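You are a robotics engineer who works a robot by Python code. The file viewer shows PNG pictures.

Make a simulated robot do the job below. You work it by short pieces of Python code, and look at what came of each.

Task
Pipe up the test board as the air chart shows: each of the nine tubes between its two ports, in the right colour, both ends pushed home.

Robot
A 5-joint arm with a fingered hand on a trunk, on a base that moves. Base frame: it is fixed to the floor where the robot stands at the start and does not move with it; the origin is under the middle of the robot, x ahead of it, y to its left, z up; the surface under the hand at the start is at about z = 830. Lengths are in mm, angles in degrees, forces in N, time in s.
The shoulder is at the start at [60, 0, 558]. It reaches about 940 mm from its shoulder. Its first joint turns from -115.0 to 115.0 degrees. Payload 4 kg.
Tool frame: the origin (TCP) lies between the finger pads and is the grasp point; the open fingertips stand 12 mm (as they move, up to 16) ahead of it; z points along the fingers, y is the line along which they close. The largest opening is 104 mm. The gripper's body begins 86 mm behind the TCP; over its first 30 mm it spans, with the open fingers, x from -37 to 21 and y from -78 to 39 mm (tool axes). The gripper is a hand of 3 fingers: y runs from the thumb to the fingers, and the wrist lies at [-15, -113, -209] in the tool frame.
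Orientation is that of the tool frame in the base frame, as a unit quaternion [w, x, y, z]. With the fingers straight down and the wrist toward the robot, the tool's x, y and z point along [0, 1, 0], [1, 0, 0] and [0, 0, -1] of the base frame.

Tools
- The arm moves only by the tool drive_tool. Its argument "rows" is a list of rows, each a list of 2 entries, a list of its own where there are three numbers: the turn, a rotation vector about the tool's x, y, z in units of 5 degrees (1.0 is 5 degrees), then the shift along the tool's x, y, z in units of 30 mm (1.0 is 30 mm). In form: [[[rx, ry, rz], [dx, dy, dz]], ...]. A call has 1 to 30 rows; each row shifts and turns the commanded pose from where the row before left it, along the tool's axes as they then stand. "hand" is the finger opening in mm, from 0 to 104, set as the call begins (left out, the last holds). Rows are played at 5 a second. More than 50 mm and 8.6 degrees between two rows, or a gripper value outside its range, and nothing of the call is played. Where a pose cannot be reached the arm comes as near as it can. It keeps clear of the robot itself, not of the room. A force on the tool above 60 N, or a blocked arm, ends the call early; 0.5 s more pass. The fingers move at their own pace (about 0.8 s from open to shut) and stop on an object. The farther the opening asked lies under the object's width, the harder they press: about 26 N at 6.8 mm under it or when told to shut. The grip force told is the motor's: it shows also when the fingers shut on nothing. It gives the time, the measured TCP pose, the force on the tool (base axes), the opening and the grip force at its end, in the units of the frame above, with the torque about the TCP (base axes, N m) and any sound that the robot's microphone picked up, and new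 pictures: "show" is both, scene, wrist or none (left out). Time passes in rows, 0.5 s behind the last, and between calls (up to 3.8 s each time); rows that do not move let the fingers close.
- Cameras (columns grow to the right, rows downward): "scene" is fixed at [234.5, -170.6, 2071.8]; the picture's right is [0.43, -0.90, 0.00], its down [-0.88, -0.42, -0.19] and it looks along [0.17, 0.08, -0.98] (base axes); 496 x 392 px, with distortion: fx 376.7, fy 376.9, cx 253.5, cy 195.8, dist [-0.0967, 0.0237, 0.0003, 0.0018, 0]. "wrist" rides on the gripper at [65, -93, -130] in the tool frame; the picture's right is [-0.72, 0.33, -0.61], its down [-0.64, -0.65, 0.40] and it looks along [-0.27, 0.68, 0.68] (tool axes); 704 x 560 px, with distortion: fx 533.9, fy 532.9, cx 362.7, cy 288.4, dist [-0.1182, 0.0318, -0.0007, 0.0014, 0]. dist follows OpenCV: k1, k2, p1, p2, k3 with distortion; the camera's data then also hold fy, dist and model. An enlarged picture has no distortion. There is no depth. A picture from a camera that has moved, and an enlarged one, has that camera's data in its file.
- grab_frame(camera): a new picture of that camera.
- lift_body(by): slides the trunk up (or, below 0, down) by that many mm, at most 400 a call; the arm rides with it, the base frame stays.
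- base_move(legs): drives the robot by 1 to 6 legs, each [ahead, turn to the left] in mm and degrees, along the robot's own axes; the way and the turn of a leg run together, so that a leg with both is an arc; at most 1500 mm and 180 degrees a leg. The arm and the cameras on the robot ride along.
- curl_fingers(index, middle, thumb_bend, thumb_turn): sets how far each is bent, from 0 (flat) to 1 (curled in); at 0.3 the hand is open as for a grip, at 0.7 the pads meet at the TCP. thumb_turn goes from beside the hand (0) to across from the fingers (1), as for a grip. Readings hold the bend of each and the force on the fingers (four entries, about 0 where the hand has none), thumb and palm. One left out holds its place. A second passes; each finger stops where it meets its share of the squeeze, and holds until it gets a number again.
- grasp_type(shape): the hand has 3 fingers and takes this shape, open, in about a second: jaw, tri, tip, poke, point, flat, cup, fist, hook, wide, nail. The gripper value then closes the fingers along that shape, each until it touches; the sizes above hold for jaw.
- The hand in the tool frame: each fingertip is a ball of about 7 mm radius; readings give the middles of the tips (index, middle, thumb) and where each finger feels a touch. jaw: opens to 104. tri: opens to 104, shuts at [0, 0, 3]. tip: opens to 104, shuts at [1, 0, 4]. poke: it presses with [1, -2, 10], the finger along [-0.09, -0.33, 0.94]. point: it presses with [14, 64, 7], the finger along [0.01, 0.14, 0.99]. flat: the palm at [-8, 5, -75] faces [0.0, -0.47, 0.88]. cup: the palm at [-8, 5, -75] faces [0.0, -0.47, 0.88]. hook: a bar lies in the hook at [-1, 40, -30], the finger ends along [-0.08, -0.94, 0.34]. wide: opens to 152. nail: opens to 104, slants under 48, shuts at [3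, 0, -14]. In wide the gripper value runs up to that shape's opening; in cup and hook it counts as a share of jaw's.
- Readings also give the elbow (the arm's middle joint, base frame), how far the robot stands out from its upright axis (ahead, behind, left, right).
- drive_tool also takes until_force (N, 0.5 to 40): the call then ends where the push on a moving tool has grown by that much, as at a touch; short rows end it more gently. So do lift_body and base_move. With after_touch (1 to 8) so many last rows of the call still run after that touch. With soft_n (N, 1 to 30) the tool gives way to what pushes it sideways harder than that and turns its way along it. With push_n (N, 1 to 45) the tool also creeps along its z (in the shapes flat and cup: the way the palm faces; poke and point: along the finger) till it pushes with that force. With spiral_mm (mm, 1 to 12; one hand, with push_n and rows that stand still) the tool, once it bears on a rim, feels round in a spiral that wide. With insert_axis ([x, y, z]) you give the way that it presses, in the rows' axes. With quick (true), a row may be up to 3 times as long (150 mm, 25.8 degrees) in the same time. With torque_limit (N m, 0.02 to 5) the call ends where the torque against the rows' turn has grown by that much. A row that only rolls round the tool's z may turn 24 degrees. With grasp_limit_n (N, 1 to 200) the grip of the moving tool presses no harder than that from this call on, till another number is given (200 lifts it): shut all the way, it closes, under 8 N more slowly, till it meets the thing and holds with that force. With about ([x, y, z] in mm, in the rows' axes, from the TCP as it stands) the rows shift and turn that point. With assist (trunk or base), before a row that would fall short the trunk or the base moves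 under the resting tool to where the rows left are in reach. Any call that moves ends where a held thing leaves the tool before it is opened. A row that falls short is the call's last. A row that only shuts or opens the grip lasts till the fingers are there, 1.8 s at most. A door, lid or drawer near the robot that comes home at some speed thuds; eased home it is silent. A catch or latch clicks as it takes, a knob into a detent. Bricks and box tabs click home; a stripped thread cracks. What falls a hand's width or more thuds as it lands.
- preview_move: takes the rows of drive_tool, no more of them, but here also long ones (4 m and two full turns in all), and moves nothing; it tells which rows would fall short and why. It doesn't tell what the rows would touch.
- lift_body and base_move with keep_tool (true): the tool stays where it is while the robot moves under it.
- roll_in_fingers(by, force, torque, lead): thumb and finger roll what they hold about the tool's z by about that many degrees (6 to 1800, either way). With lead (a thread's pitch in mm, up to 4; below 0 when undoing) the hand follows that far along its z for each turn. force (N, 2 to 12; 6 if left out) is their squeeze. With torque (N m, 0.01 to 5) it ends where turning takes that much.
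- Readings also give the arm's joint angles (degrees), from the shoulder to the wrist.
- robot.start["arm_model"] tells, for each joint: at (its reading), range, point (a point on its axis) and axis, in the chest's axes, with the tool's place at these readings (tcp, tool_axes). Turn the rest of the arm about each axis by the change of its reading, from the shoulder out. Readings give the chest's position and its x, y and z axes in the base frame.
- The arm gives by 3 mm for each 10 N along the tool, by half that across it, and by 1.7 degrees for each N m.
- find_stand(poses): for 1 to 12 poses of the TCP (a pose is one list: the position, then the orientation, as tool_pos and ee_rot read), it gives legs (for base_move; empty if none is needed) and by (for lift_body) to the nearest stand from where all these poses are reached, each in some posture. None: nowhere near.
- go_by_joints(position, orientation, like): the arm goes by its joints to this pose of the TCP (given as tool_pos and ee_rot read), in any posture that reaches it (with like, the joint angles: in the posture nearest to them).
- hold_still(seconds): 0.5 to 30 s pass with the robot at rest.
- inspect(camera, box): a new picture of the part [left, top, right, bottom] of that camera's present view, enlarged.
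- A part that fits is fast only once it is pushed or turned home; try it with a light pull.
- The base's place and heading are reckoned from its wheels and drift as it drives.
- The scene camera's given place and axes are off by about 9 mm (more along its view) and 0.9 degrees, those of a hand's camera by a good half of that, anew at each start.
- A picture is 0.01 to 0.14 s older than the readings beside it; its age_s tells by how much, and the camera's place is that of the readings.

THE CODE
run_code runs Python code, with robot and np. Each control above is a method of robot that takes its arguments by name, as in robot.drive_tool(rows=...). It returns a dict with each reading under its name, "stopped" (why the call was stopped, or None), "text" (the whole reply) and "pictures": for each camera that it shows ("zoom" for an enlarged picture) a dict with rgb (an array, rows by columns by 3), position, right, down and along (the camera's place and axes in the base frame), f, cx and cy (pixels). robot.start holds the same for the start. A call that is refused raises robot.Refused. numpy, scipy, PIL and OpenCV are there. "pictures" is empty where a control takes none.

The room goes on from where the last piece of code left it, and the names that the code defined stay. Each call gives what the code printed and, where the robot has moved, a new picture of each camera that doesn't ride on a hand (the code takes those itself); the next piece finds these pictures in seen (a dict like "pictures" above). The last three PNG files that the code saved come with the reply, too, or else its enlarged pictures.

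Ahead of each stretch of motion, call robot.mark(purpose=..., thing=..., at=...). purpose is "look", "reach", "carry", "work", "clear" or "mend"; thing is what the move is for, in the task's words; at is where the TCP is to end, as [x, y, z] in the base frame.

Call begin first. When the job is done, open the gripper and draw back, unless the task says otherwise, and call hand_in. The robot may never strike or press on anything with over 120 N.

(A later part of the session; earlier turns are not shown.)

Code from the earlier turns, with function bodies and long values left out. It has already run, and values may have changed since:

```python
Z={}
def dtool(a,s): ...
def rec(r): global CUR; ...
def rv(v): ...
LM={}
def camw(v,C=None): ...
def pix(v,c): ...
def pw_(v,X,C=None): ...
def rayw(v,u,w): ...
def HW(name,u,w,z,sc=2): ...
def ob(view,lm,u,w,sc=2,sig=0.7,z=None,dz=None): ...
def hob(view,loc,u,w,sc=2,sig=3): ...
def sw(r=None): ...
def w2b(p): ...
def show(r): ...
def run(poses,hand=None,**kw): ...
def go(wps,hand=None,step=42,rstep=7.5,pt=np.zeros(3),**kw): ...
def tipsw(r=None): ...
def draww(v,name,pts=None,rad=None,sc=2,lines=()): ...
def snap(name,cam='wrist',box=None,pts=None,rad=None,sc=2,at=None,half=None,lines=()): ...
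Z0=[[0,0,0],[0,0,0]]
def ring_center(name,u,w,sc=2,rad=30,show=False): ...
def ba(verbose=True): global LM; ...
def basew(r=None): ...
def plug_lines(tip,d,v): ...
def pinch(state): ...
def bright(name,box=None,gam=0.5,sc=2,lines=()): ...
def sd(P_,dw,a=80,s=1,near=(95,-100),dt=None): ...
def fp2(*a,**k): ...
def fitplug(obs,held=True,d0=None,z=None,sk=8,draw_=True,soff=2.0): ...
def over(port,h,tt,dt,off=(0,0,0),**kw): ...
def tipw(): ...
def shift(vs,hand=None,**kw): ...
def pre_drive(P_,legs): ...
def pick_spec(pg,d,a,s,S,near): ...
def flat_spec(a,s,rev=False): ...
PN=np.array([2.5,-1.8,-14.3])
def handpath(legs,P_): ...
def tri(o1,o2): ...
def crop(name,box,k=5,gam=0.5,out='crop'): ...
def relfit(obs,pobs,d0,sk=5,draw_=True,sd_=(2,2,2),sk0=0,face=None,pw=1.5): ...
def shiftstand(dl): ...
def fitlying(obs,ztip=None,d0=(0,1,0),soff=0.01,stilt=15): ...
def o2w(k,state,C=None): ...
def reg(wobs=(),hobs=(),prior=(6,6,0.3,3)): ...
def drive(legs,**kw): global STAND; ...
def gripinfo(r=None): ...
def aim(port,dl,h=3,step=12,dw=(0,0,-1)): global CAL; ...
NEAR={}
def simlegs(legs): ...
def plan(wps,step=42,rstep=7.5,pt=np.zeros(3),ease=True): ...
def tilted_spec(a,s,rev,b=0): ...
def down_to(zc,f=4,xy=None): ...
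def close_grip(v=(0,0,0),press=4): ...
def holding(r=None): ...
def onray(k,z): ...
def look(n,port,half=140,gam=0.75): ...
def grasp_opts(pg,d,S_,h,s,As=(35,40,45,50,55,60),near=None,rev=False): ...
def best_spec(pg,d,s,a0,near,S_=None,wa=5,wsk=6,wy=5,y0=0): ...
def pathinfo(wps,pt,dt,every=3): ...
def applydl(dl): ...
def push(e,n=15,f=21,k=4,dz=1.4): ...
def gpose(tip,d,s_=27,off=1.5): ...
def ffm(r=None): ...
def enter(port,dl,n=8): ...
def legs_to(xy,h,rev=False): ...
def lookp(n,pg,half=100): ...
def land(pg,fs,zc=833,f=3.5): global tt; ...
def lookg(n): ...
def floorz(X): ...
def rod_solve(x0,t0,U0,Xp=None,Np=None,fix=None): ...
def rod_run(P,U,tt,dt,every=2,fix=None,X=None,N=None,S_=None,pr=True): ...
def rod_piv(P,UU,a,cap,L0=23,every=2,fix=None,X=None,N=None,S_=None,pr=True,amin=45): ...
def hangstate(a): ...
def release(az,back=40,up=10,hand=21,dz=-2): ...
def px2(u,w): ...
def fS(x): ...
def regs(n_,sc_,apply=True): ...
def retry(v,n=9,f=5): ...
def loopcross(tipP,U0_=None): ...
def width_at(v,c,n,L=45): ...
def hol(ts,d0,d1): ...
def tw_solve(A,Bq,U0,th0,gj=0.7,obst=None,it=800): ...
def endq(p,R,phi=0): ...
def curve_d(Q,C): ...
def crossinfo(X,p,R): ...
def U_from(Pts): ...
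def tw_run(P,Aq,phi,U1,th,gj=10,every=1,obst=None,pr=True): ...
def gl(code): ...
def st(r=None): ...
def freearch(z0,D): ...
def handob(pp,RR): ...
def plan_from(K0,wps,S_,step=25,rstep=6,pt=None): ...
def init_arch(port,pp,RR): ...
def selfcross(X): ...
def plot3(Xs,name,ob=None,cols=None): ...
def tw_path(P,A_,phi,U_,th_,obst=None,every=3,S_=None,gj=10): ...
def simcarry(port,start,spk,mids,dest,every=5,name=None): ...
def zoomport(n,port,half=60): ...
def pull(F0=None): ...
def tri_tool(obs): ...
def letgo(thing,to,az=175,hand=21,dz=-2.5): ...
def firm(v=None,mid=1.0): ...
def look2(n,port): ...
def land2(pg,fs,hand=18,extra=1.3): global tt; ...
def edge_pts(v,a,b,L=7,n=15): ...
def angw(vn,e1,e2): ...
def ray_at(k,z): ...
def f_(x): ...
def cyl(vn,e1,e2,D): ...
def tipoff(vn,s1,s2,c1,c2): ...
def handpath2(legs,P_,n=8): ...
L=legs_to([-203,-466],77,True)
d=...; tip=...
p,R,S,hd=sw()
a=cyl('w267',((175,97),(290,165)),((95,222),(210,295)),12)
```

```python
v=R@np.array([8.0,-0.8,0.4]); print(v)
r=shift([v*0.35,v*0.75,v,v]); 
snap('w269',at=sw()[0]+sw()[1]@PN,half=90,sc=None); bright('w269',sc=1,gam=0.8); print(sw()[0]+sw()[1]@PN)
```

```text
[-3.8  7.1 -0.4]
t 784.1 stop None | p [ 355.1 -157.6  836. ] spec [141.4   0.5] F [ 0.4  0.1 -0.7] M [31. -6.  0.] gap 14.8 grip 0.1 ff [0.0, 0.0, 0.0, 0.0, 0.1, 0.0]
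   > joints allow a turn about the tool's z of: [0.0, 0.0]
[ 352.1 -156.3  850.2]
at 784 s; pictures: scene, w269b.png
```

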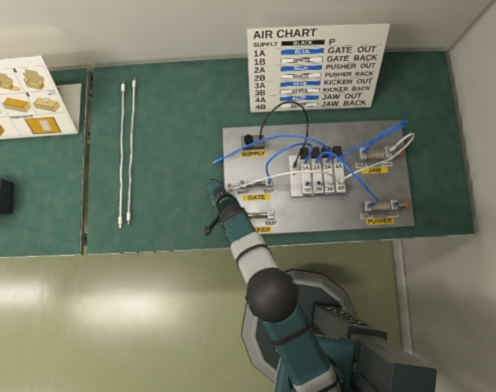

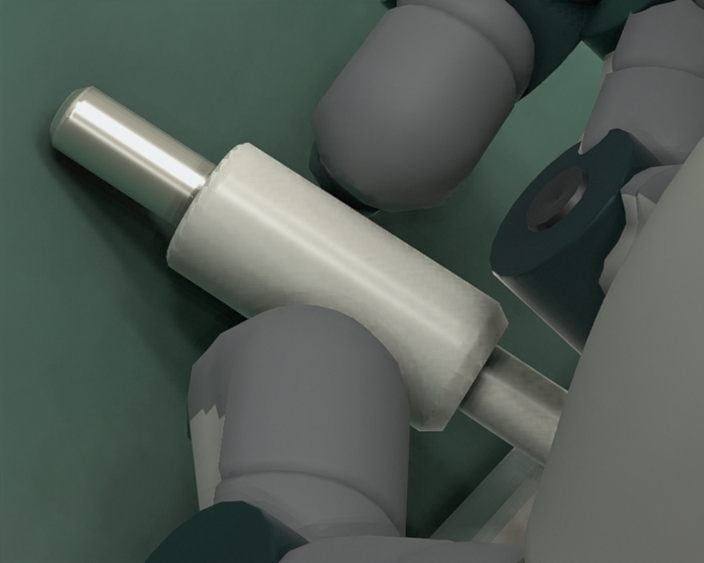

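```python
r=shift([[-0.3,0,-1.0],[-0.5,-0.2,-1.8],[-0.5,-0.2,-1.8]]); r=shift([[0,0,0]],hand=9); gripinfo(); print(sw()[0]+sw()[1]@PN)
snap('w270',at=sw()[0]+sw()[1]@PN,half=90,sc=None); bright('w270',sc=1,gam=0.8)
```

```text
t 784.8 stop None | p [ 354.2 -157.7  834.3] spec [141.4   0.5] F [ 0.7 -1.2 -0.8] M [-14.  -4.  10.] gap 14.8 grip 0.0 ff [0.1, 0.0, 0.0, 0.0, 0.1, 0.0]
   > joints allow a turn about the tool's z of: [0.0, 0.0]
t 786.0 stop None | p [ 354.2 -157.7  834.4] spec [141.4   0.5] F [-0.6 -0.3  0.7] M [ 30. -28.  10.] gap 9.1 grip 6.0 ff [6.6, 0.1, 0.1, 0.0, 6.6, 0.0]
   > touch: [[1.4, 6.0, -9.3], -, [0.2, -5.0, -9.3]]
   > joints allow a turn about the tool's z of: [0.0, 0.0]
786.0 gap 9.1 grip 6.0 ff 6.6 6.6 balls 21.7 touch-centre [-1.8  0.7  6. ]
[ 351.2 -156.3  848.6]
at 786 s; pictures: scene, w270b.png
```

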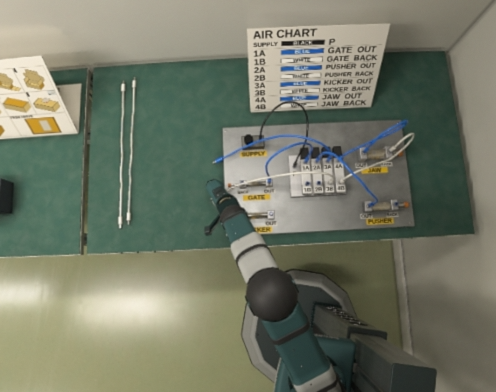

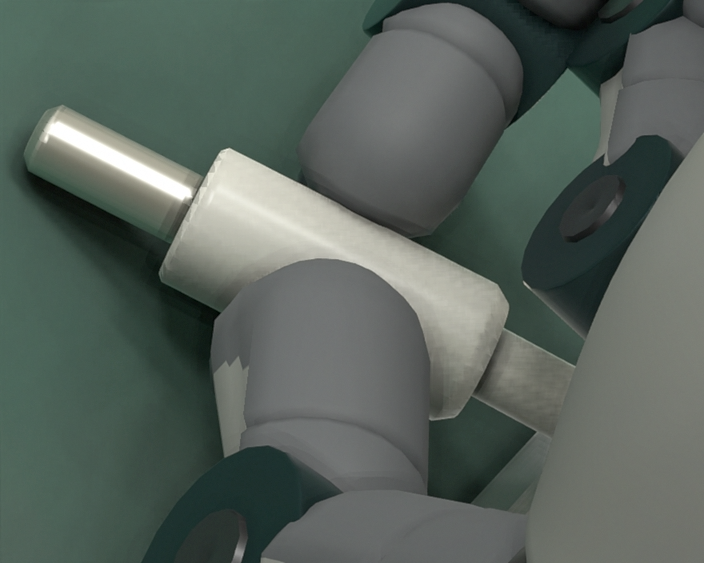

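```python
r=shift([[0,0,0],[0.2,-0.4,-1.5],[0.3,-0.6,-2.6],[0.3,-0.6,-2.6]],hand=13.5); print(sw()[0]+sw()[1]@PN)
r=shift([[0,0,0]],hand=9); gripinfo()
snap('w271',at=sw()[0]+sw()[1]@PN,half=90,sc=None); bright('w271',sc=1,gam=0.8)
```

```text
t 787.4 stop None | p [ 354.1 -159.3  831.6] spec [141.3   0.6] F [ 0.5  0.2 -1. ] M [-26.  14. -20.] gap 12.9 grip 0.1 ff [0.0, 0.0, 0.0, 0.0, 0.0, 0.0]
   > joints allow a turn about the tool's z of: [0.0, 0.0]
[ 351.1 -158.   845.8]
t 788.1 stop None | p [ 353.9 -159.4  831.6] spec [141.3   0.6] F [ 0.  -0.1 -0.6] M [ 9. -5.  0.] gap 10.9 grip 12.0 ff [6.1, 0.0, 0.1, 0.0, 6.2, 0.1]
   > touch: [[2.9, 5.7, -13.8], -, [2.3, -5.8, -16.3]]
   > joints allow a turn about the tool's z of: [0.0, 0.0]
788.1 gap 10.9 grip 12.0 ff 6.1 6.2 balls 22.9 touch-centre [-0.4 -0.2  0.3]
at 788 s; pictures: scene, w271b.png
```

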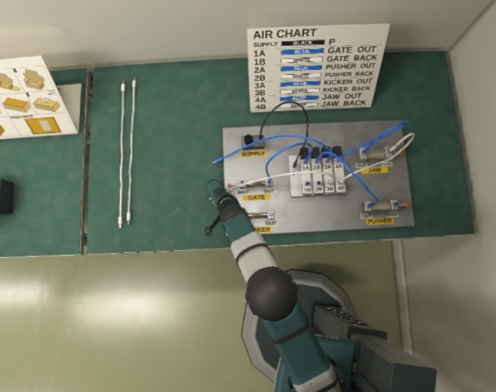

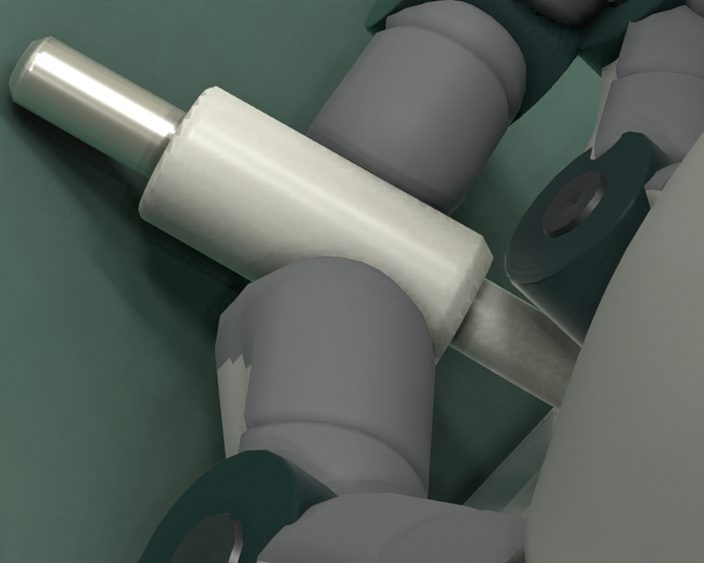

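```python
r=rec(robot.drive_tool(rows=[Z0,Z0,Z0],hand=0,grasp_limit_n=200)); gripinfo()
snap('w272',at=sw()[0]+sw()[1]@PN,half=90,sc=None); bright('w272',sc=1,gam=0.8); print(CUR['wrist_force'])
```

```text
789.0 gap 7.7 grip 25.8 ff 21.3 20.5 balls 20.4 touch-centre [0.  1.1 1.8]
[-0.3, -0.1, -1.0]
at 789 s; pictures: scene, w272b.png
```

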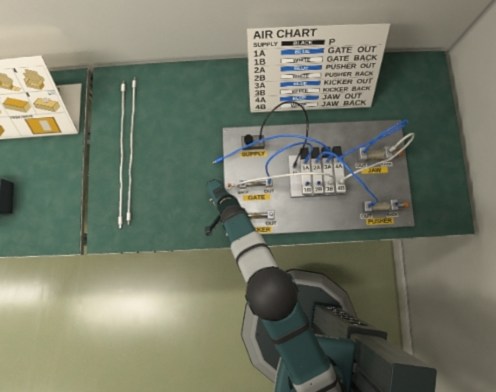

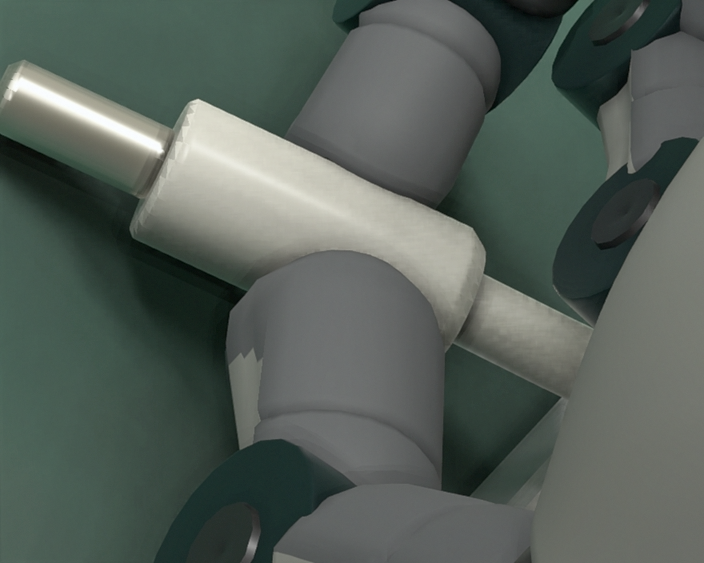

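```python
r=rec(robot.curl_fingers(middle=1.0)); gripinfo()
assert ffm()>17
p,R,S,hd=sw(); dt=dtool(68,1); tt=pinch(CUR)+30.5*dt; tip=tipw(); print(tip)
robot.mark(purpose='carry',thing='white 3B tube to KICKER BACK',at=w2b(LM['KB']+[10,0,50]))
hov=sd(LM['KB']+[0,0,23],(0,0,-1),dt=dt,near=(107,-76))
wps=[(tip+[-2,-6,32],139,-4),([322,-178,915],126,-32),([288,-230,922],111,-66),hov]
pathinfo(wps,tt,dt,every=2)
r=go(wps,pt=tt,step=34,rstep=6.5); gripinfo()
look(273,'KB'); snap('w273a',sc=2,pts=np.array([LM[k] for k in ['KB','KO','GB','GO']]),rad=6.2)
```

```text
789.9 gap 5.2 grip 21.3 ff 21.6 20.9 balls 20.4 touch-centre [-0.4  1.5  1.7]
[ 342.4 -130.5  833.7]
pt [ 338.  -143.   879.9] spec [137.  -9.] plug az 117 el -28 y az 30 el 6 cam [ 222. -155.  996.] wr [ 234. -233. 1078.] J [ 55.  40. 111. -14.]
pt [ 329.7 -162.3  906.1] spec [131. -22.] plug az 123 el -38 y az 41 el 10 cam [ 199. -181. 1004.] wr [ 207. -248. 1095.] J [ 55.  34. 118. -21.]
pt [ 319.8 -182.   916. ] spec [125. -35.] plug az 127 el -49 y az 50 el 11 cam [ 178. -208.  994.] wr [ 178. -262. 1094.] J [ 56.  31. 124. -31.]
pt [ 306.6 -202.4  919.8] spec [119. -48.] plug az 130 el -61 y az 59 el 10 cam [ 156. -236.  977.] wr [ 145. -277. 1083.] J [ 56.  30. 131. -42.]
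pt [ 292.8 -222.3  921.8] spec [113. -60.] plug az 131 el -74 y az 67 el 7 cam [ 138. -264.  959.] wr [ 112. -291. 1066.] J [ 56.  30. 137. -54.]
pt [ 282.7 -239.5  911. ] spec [108. -74.] plug az 131 el -87 y az 73 el 1 cam [ 127. -290.  931.] wr [  86. -302. 1036.] J [ 56.  35. 141. -67.]
pt [ 281.1 -242.5  905.3] spec [107. -76.] plug az 63 el -90 y az 74 el 0 cam [ 126. -294.  922.] wr [  81. -303. 1026.] J [ 56.  37. 141. -70.]
13 rows
t 793.5 stop None | p [ 294.6 -246.9  932.5] spec [107.4 -76.1] F [ 0.7  0.5 -0.8] M [ 40. -10.   0.] gap 5.1 grip 20.8 ff [21.3, 0.0, 0.0, 0.0, 20.6, 0.1]
   > touch: [[4.6, 5.7, -13.6], -, [3.2, -4.7, -14.3]]
   > joints allow a turn about the tool's z of: [0.0, 0.0]
793.5 gap 5.1 grip 20.8 ff 21.3 20.6 balls 20.4 touch-centre [0.6 1.  1.1]
at 793 s; pictures: scene, w273b.png, s273.png, w273a.png
```

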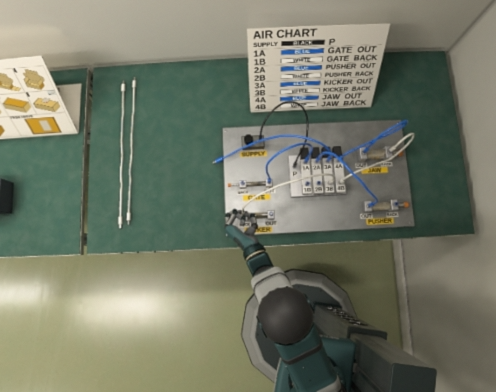

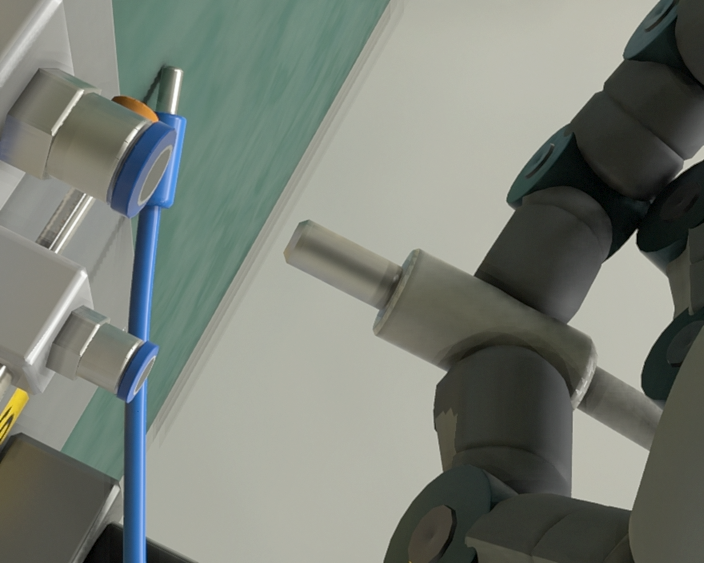

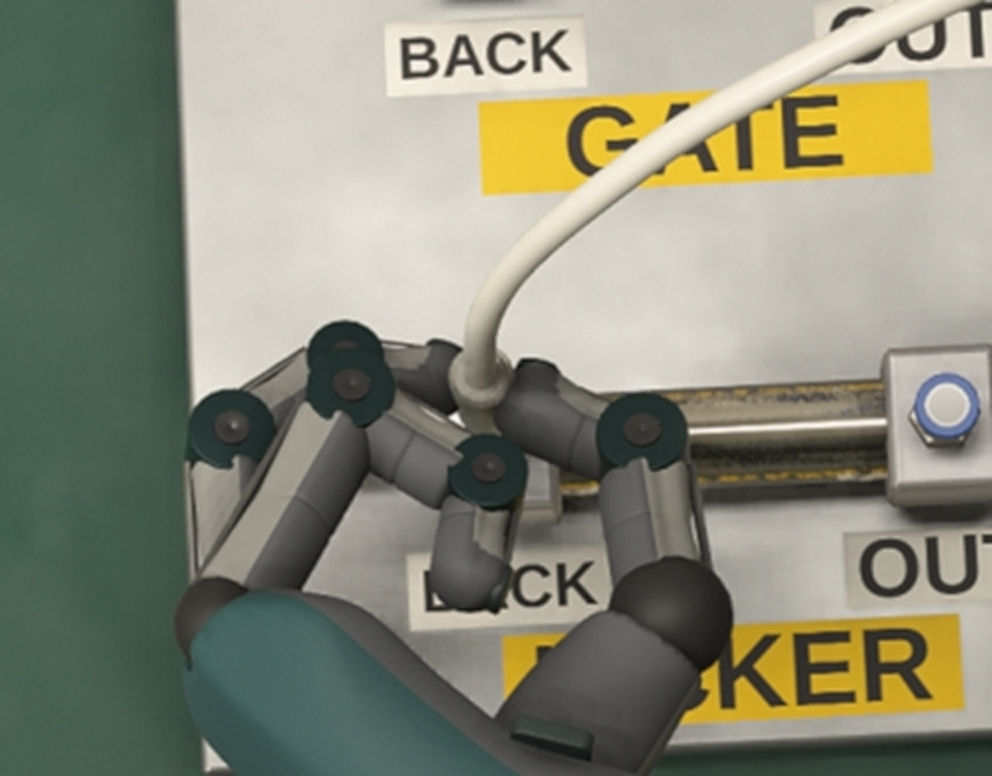

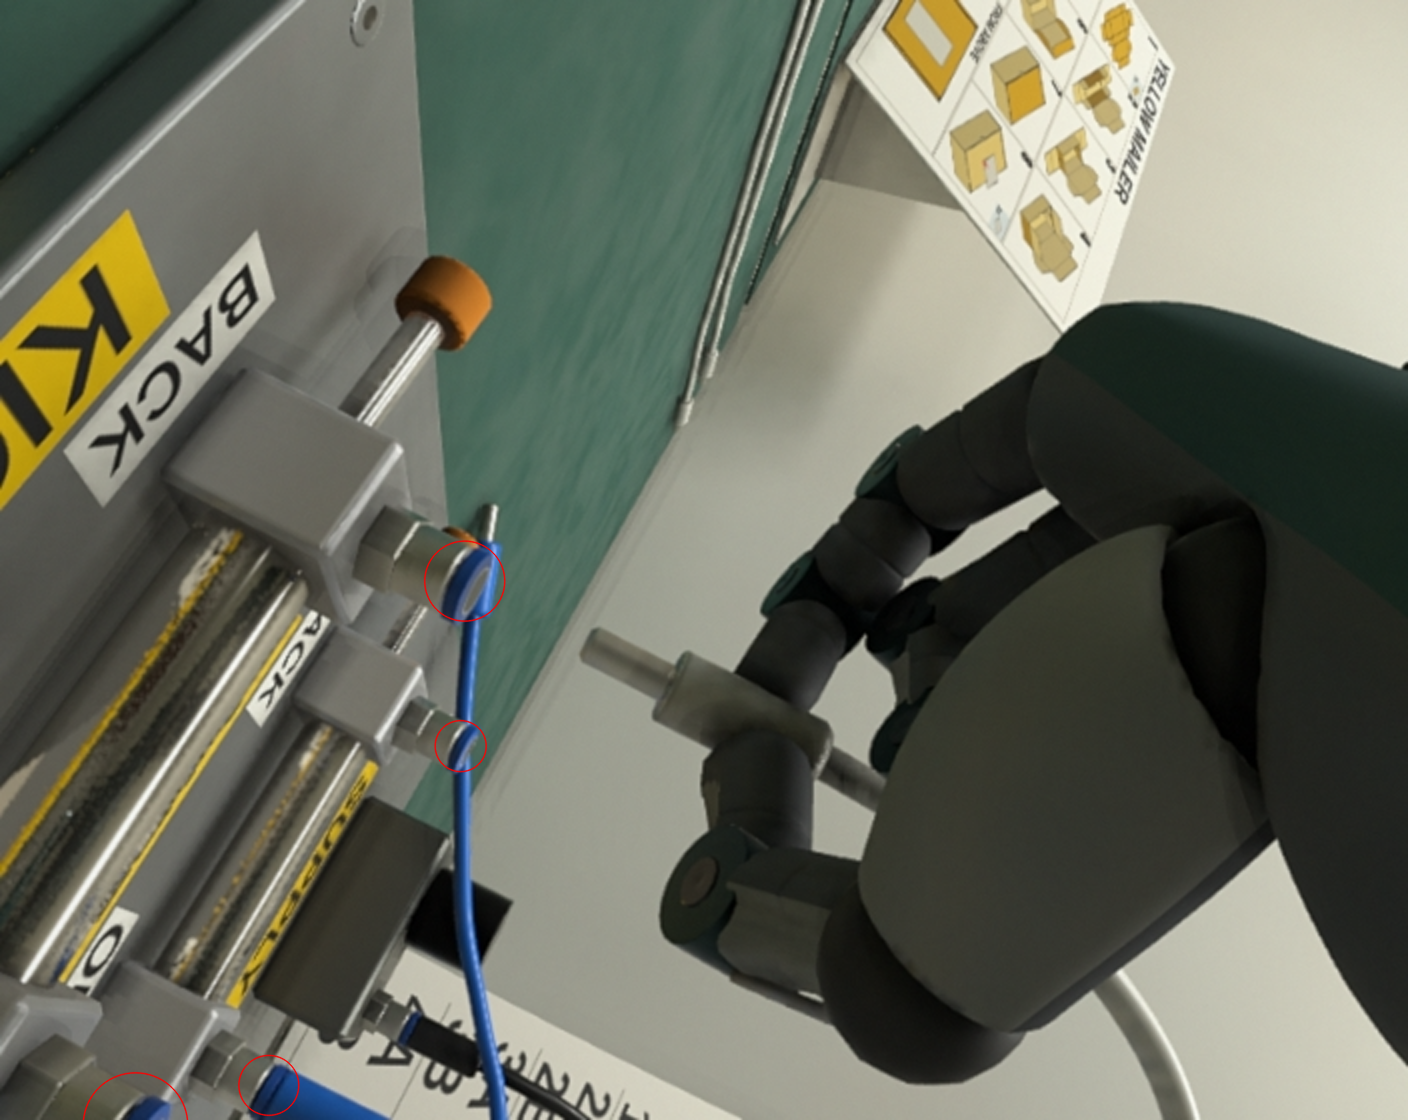

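```python
reg([('w273','KB',152,175,1),('w273','GB',143,375,1),('w273a','GO',281,1089,2)],prior=(4,4,0.2,3))
p,R,S,hd=sw(); snap('w274',at=p+R@PN+R@dtool(70,1)*14,half=60,sc=None); bright('w274',sc=1,gam=0.7)
```

```text
reg: hand moved by [-2.1 -0.  -2. ] stand [-15.7  -5.1   0.1  -1.3] res [ 0.4  0.1 -0.1 -0.1 -0.7 -0.1]
at 793 s; pictures: w274b.png
```

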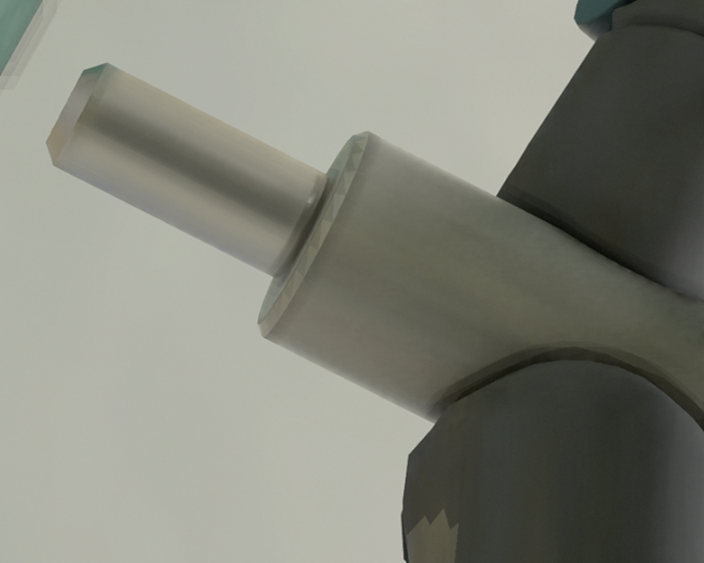

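```python
obs=[('w274',0,66,108,1),('w274',14,306,229,1),('w273',40,584,377,1),('s273',40,480,378,2)]
pobs=[('w273','KB',152,175,1)]
tt,dt,dl=relfit(obs,pobs,dtool(70,1),sd_=(1.5,1.5,1),face=(14,5,1.5),draw_=False)
r=aim('KB',dl,3.5); look2(275,'KB'); zoomport(276,'KB')
```

```text
fit cost 5.7 tip-port [-2.  -0.2 19.5] sd [1.  0.4 0.3] d [  -8.   -4. -100.] tilt 4.8 hand shift [ 1.7  0.6 -0.1] scale 1.019
  in tool: tip [32.3 -1.  -3.6] a 71.4 skew -3.4 pinch from tip 30.3 axis-pinch [-0.2  0.3  0.7] face 4.5
t 794.4 stop None | p [ 294.5 -246.8  915.1] spec [102.7 -76. ] F [-0.2  0.8 -0.4] M [31. -6.  0.] gap 5.1 grip 20.7 ff [21.3, 0.1, 0.1, 0.1, 20.6, 0.0]
   > touch: [[4.0, 5.6, -13.2], -, [2.0, -4.8, -13.5]]
   > joints allow a turn about the tool's z of: [0.0, 0.0]
tip-port [0.4 0.3 3.3] port px [194.6 200.9]
at 794 s; pictures: scene, w275b.png, s275.png, w276b.png
```

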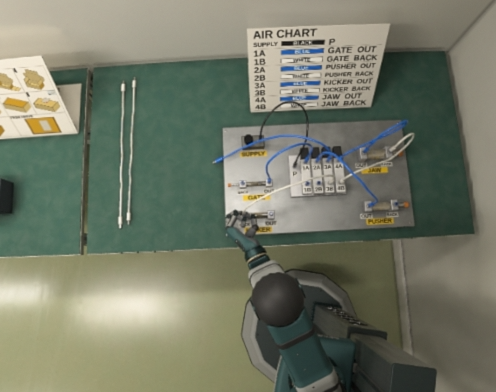

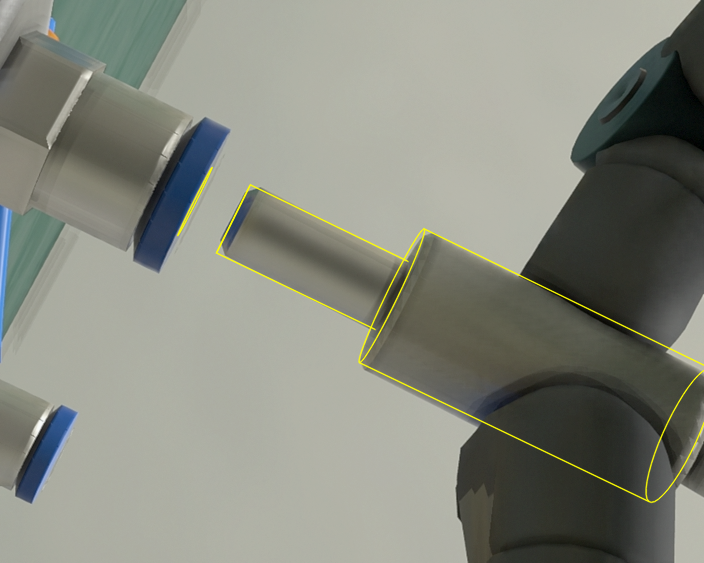

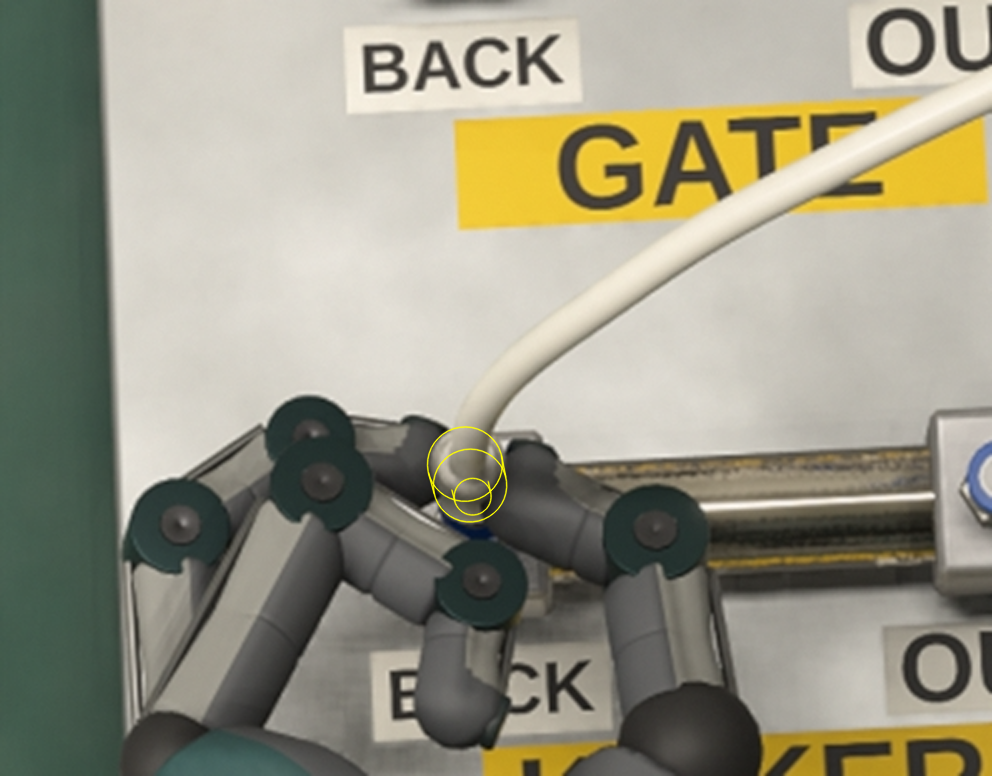

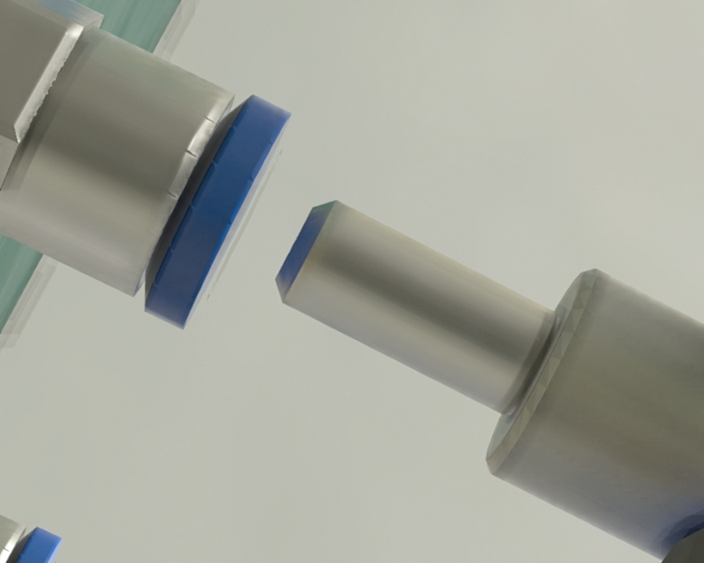

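```python
e=tipoff('w276',((342,203),(420,243)),((289,305),(367,344)),((256,96),(288,111)),((148,312),(181,327)))
e2=tipoff('w276',((420,243),(545,305)),((367,344),(495,408)),((256,96),(288,111)),((148,312),(181,327)))
obs=[('w276',0,295,245,1),('w276',14,535,366,1),('w275',40,681,436,1),('s275',40,466,466,2)]
pobs=[('w276','KB',238,220,1)]
tt_,dt_,dl=relfit(obs,pobs,dt,sd_=(1.5,1.5,1),face=(14,7,1.5),draw_=False)
```

```text
stem-collar [0.9 0.5 7.7] depth 1.0 lateral(left) 0.2 (np.int64(15), np.int64(15)) (np.int64(15), np.int64(15))
stem-collar [ 1.2  0.5 13.7] depth 1.3 lateral(left) 0.1 (np.int64(15), np.int64(15)) (np.int64(15), np.int64(15))
fit cost 1.6 tip-port [-1.6 -0.5  3.3] sd [0.9 0.4 0.1] d [  -4.   -1. -100.] tilt 2.5 hand shift [-0.2 -0.1 -0. ] scale 1.004
  in tool: tip [32.7 -2.1 -5.2] a 73.5 skew -4.7 pinch from tip 31.0 axis-pinch [ 0.2 -0.  -0.6] face 7.0
at 794 s; pictures: none, as the robot has not moved
```

```python
tt,dt=tt_,dt_; dl=dl+np.array([1.3,0.5,0])
r=enter('KB',dl); zoomport(277,'KB')
```

```text
[ 0.3  0.  -3.3]
t 796.9 stop stopped in row 9: the force on the tool changed by as much as was asked; the commanded pose now lies on the row's line, as far along as the tool got | p [ 294.  -245.   906.9] spec [102.8 -76. ] F [ 0.1 -1.1 -2.1] M [-32. -17. -10.] gap 5.1 grip 22.2 ff [21.7, 0.0, 0.0, 0.1, 21.5, 0.1]
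   > touch: [[5.1, 6.5, -12.9], -, [3.1, -5.3, -12.4]]
   > joints allow a turn about the tool's z of: [0.0, 0.0]
   > stopped in row 9: the force on the tool changed by as much as was asked; the commanded pose now lies on the row's line, as far along as the tool got
796.9 gap 5.1 grip 22.2 ff 21.7 21.5 balls 20.4 touch-centre [0.8 1.1 2.4]
tip [-1.9  1.4 -4.8] pinch [ 0.3  1.9 24.9]
at 797 s; pictures: scene, w277b.png
```

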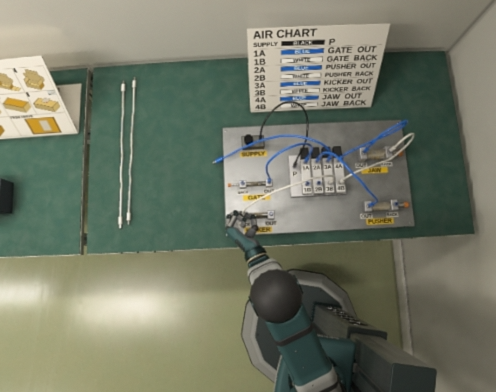

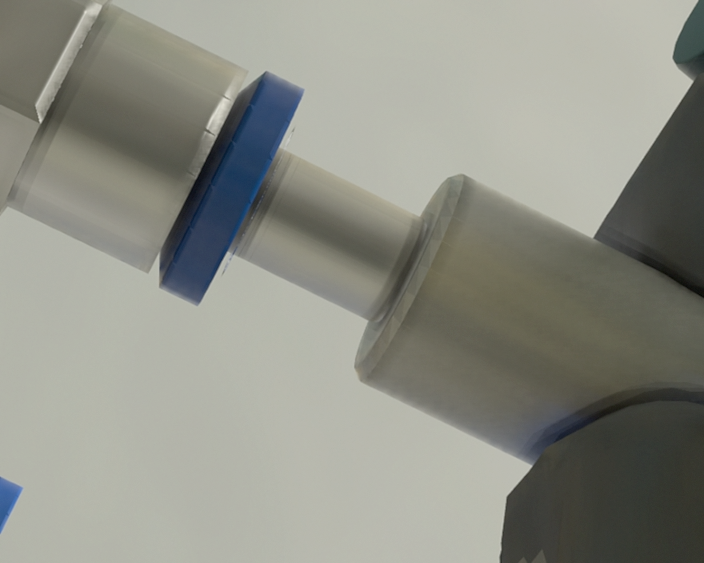

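```python
r=push([-0.5,-0.8],n=13); print(tipw()-LM['KB']); zoomport(278,'KB')
```

```text
t 799.9 stop None | p [ 294.7 -246.5  895.4] spec [102.3 -75.8] F [ 1.3  1.4 16.5] M [154. 178. -70.] gap 5.2 grip 23.6 ff [25.0, 0.0, 0.0, 0.0, 22.1, 0.0]
   > touch: [[3.7, 5.9, -12.1], -, [-0.1, -5.1, -13.4]]
   > joints allow a turn about the tool's z of: [0.0, 0.0]
   > heard: snap
799.9 gap 5.2 grip 23.6 ff 25.0 22.1 balls 20.3 touch-centre [-0.4  0.7  2.6]
[ -1.    0.2 -16.4]
at 800 s; pictures: scene, w278b.png
```

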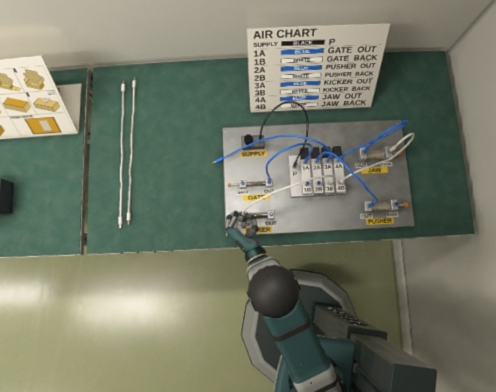

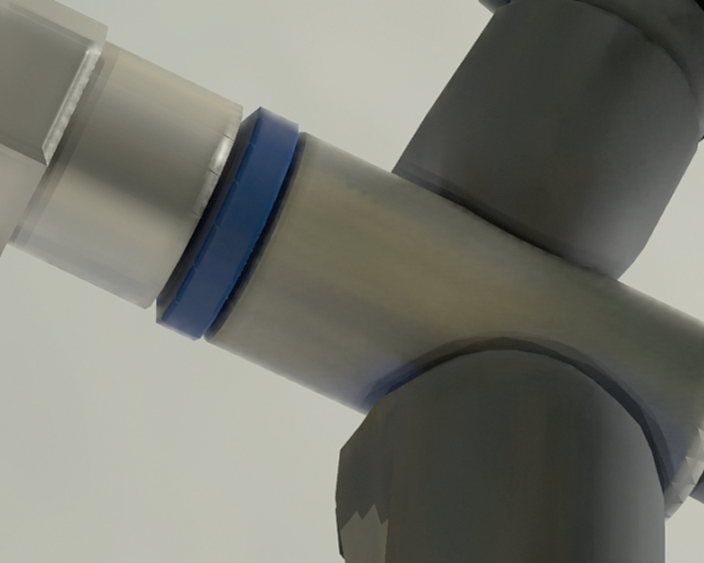

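```python
r=pull(); gripinfo(); zoomport(279,'KB'); snap('s279','scene',at=[370,-420,930],half=75)
```

```text
t 800.9 stop None | p [ 294.7 -246.2  899.6] spec [102.7 -76.1] F [ -0.8   0.4 -10. ] M [ -76. -118.  -20.] gap 5.1 grip 21.7 ff [22.6, 0.0, 0.0, 0.1, 21.1, 0.0]
   > mean force: [-0.94, -0.63, -10.21]
   > touch: [[4.6, 6.3, -12.2], -, [3.4, -6.6, -13.2]]
   > joints allow a turn about the tool's z of: [0.0, 0.0]
800.9 gap 5.1 grip 21.7 ff 22.6 21.1 balls 20.0 touch-centre [0.5 0.2 2. ]
at 801 s; pictures: scene, w279b.png, s279.png
```

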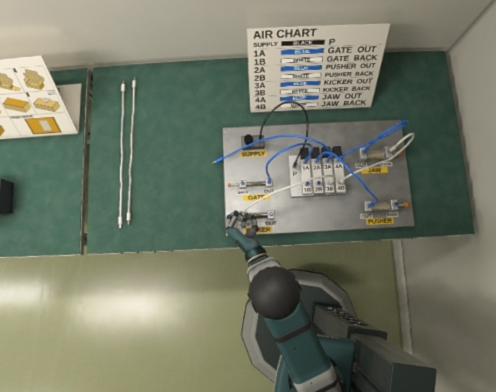

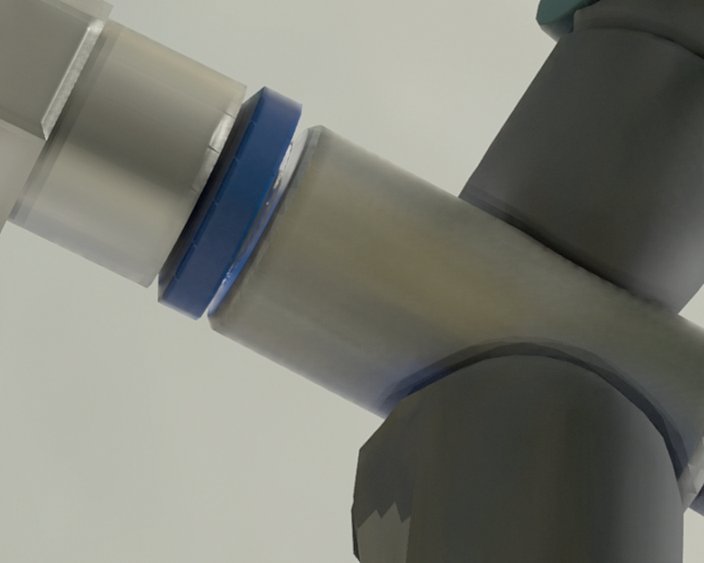

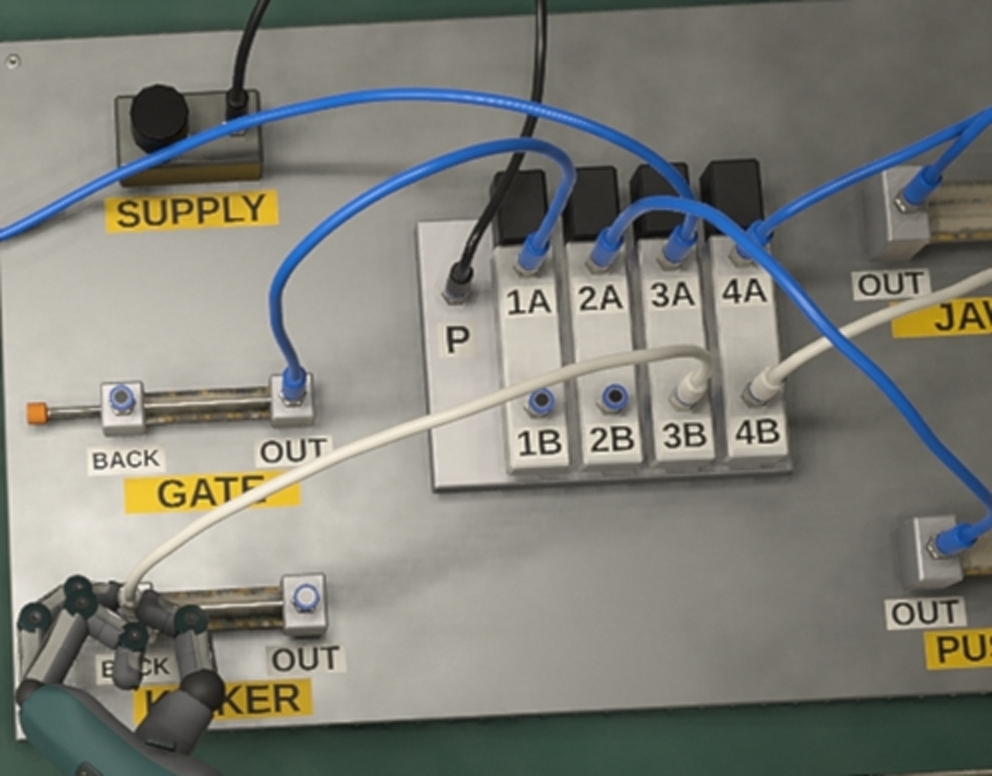

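```python
r=shift([[0,0,-2],[0,0,-4.5],[0,0,-7],[0,0,-9]]); zoomport(280,'KB')
```

```text
t 802.0 stop None | p [ 295.  -245.8  897.1] spec [102.4 -75.9] F [ 0.2 -0.3 10.7] M [ 85. 136. -20.] gap 5.1 grip 22.0 ff [22.7, 0.0, 0.0, 0.1, 22.1, 0.1]
   > touch: [[4.0, 5.7, -12.6], -, [0.6, -5.5, -14.0]]
   > joints allow a turn about the tool's z of: [0.0, 0.0]
at 802 s; pictures: scene, w280b.png
```

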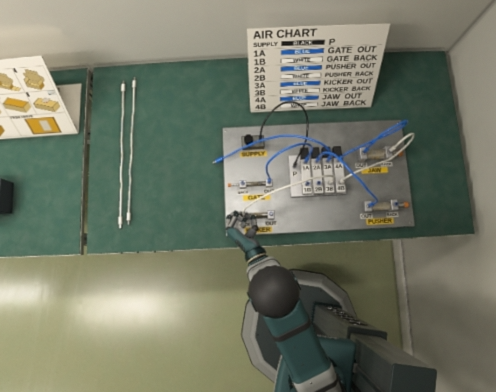

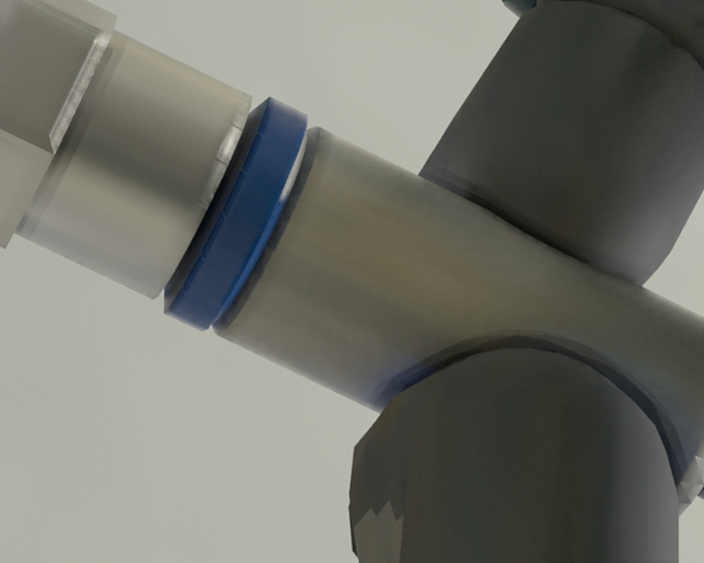

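```python
r=shift([[0,0,-1.5],[0,0,-3],[0,0,-4]]); zoomport(281,'KB')
```

```text
t 802.7 stop None | p [ 295.4 -245.6  896.4] spec [102.3 -75.8] F [ 0.6  1.4 15.8] M [122. 161. -40.] gap 5.2 grip 23.1 ff [23.3, 0.1, 0.0, 0.0, 22.4, 0.0]
   > touch: [[4.6, 6.0, -12.6], -, [1.6, -4.8, -13.6]]
   > joints allow a turn about the tool's z of: [0.0, 0.0]
at 803 s; pictures: scene, w281b.png
```

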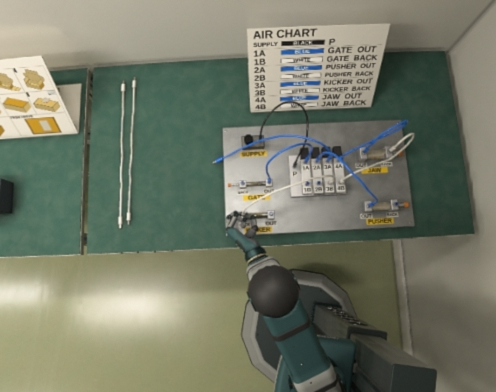

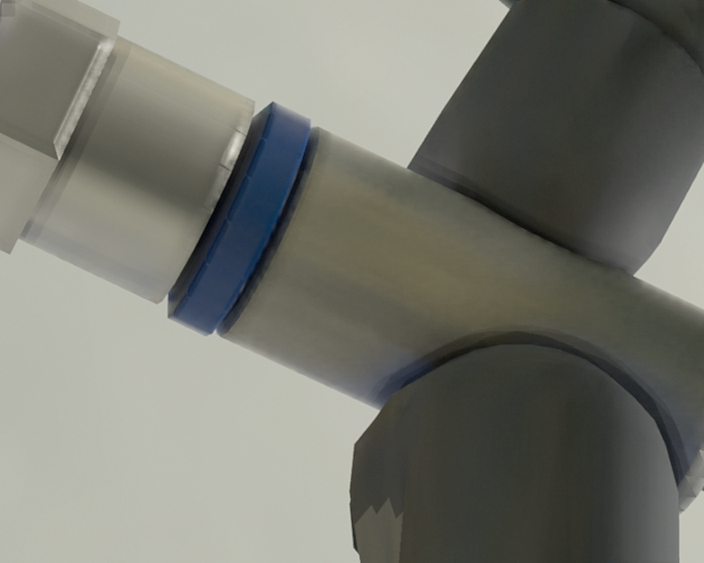

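```python
to=np.array([185,-305,990.])
r=letgo('white tube 3B - KICKER BACK',to,dz=5)
r=go([([222,-268,965],125,-82),(to,175,-95)],pt=PN)
L=legs_to([-116,142+283],37); print(L,simlegs(L)); print(handpath2(L,sw()[0]+sw()[1]@PN,8))
snap('s282','scene',at=[300,-280,900],half=45)
```

```text
t 804.4 stop None | p [ 254.8 -238.4  926.9] spec [102.7 -75.9] F [-0.7  0.5  0.9] M [  5.   9. -10.] gap 21.6 grip 0.1 ff [0.0, 0.0, 0.1, 0.0, 0.0, 0.0]
   > joints allow a turn about the tool's z of: [0.0, 0.0]
WARN reach [ 251.  -245.5  934.6] [ 53.6  36.1 148.  -77.1 -77.1]
WARN reach [ 244.6 -256.6  946.7] [ 54.4  27.  149.8 -62.6 -79.1]
WARN reach [ 238.2 -266.5  956. ] [ 55.1  19.2 149.9 -47.7 -81. ]
WARN reach [ 231.9 -274.3  961.4] [ 55.7  13.8 148.5 -33.6 -83. ]

Traceback (most recent call last):
  File "code398", line 3, in <module>
    r=go([([222,-268,965],125,-82),(to,175,-95)],pt=PN)
  File "code17", line 39, in go
    def go(wps,hand=None,step=42,rstep=7.5,pt=np.zeros(3),**kw): return run(plan(wps,step,rstep,pt),hand,**kw)
                                                                            ~~~~^^^^^^^^^^^^^^^^^^^
  File "code83", line 19, in plan
    if b.getvalue(): print(b.getvalue()); raise RuntimeError('path out of reach')
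                                          ^^^^^^^^^^^^^^^^^^^^^^^^^^^^^^^^^^^^^^^
RuntimeError: path out of reach
at 804 s; pictures: scene
```

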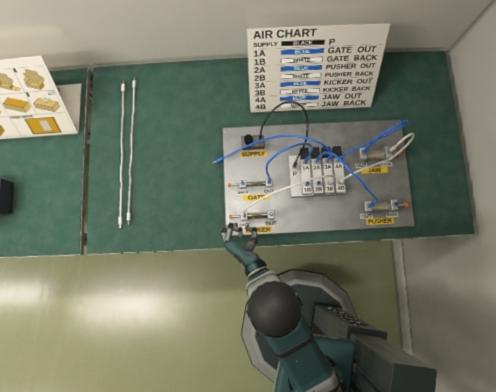

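```python
to=np.array([218,-215,985.])
r=go([([238,-228,958],125,-82),(to,175,-95)],pt=PN)
L=legs_to([-116,142+283],37); print(L,simlegs(L)); print(handpath2(L,sw()[0]+sw()[1]@PN,8))
snap('s282','scene',at=[300,-280,900],half=45)
```

```text
t 807.2 stop None | p [ 225.6 -219.7  971.7] spec [174.9 -95.3] F [-0.5 -0.3  0.4] M [ 31.  -6. -10.] gap 21.6 grip 0.1 ff [0.1, 0.1, 0.1, 0.0, 0.0, 0.1]
   > joints allow a turn about the tool's z of: [20.0, 0.0]
[[476.2, 33.6], [476.2, -74.9]] (array([-116.5,  425.2]), np.float64(37.1), array([-68.6, 461.3]), ('edge gap', 113, 'leg/wall gap', 37))
[[199.7 -75.3 983.9]
 [164.6  62.1 983.9]
 [113.6 194.4 983.9]
 [ 47.5 319.9 983.9]
 [-32.8 436.7 983.9]
 [ 49.9 461.6 983.9]
 [136.3 464.2 983.9]
 [220.3 444.4 983.9]
 [296.5 403.6 983.9]
 [359.4 344.5 983.9]]
at 807 s; pictures: scene, s282.png
```

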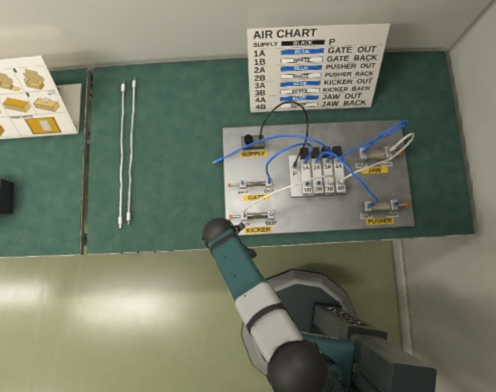

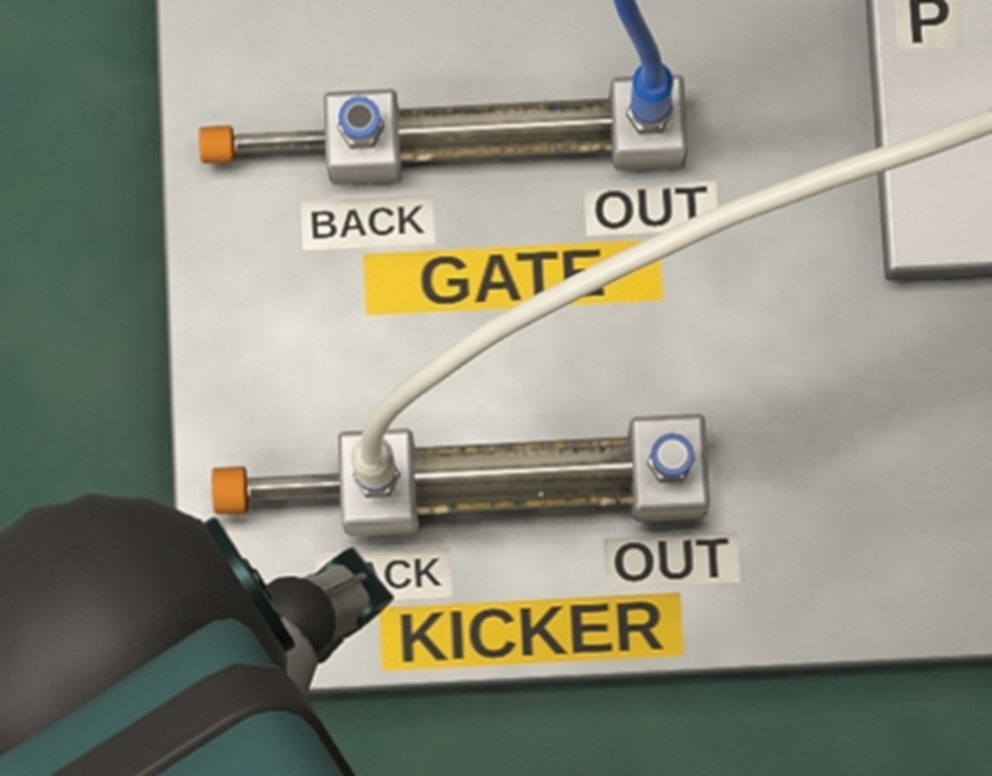

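```python
robot.mark(purpose='reach',thing='white tube for 2B - PUSHER BACK',at=w2b(np.array([303,142,840.])))
r=drive(L)
pts=np.array([NEAR[k][i] for k in ['w2','w1'] for i in (0,1)])
snap('s283','scene',at=[290,155,837],half=30,pts=pts,rad=3)
snap('w283',pts=pts,rad=3,sc=2)
```

```text
plan (array([-116.5,  425.2]), np.float64(37.1), array([-68.6, 461.3]), ('edge gap', 113, 'leg/wall gap', 37))
t 813.7 stop None | p [358.8 322.7 973.1] spec [174.8 -95. ] F [-0.  -0.7 -1.1] M [-10. -40.  10.] gap 21.6 grip 0.1 ff [0.0, 0.1, 0.0, 0.0, 0.1, 0.0]
   > cut short: leg 2
(array([-122.2,  412.4]), np.float64(36.8345146710208))
at 814 s; pictures: scene, s283.png, w283.png
```

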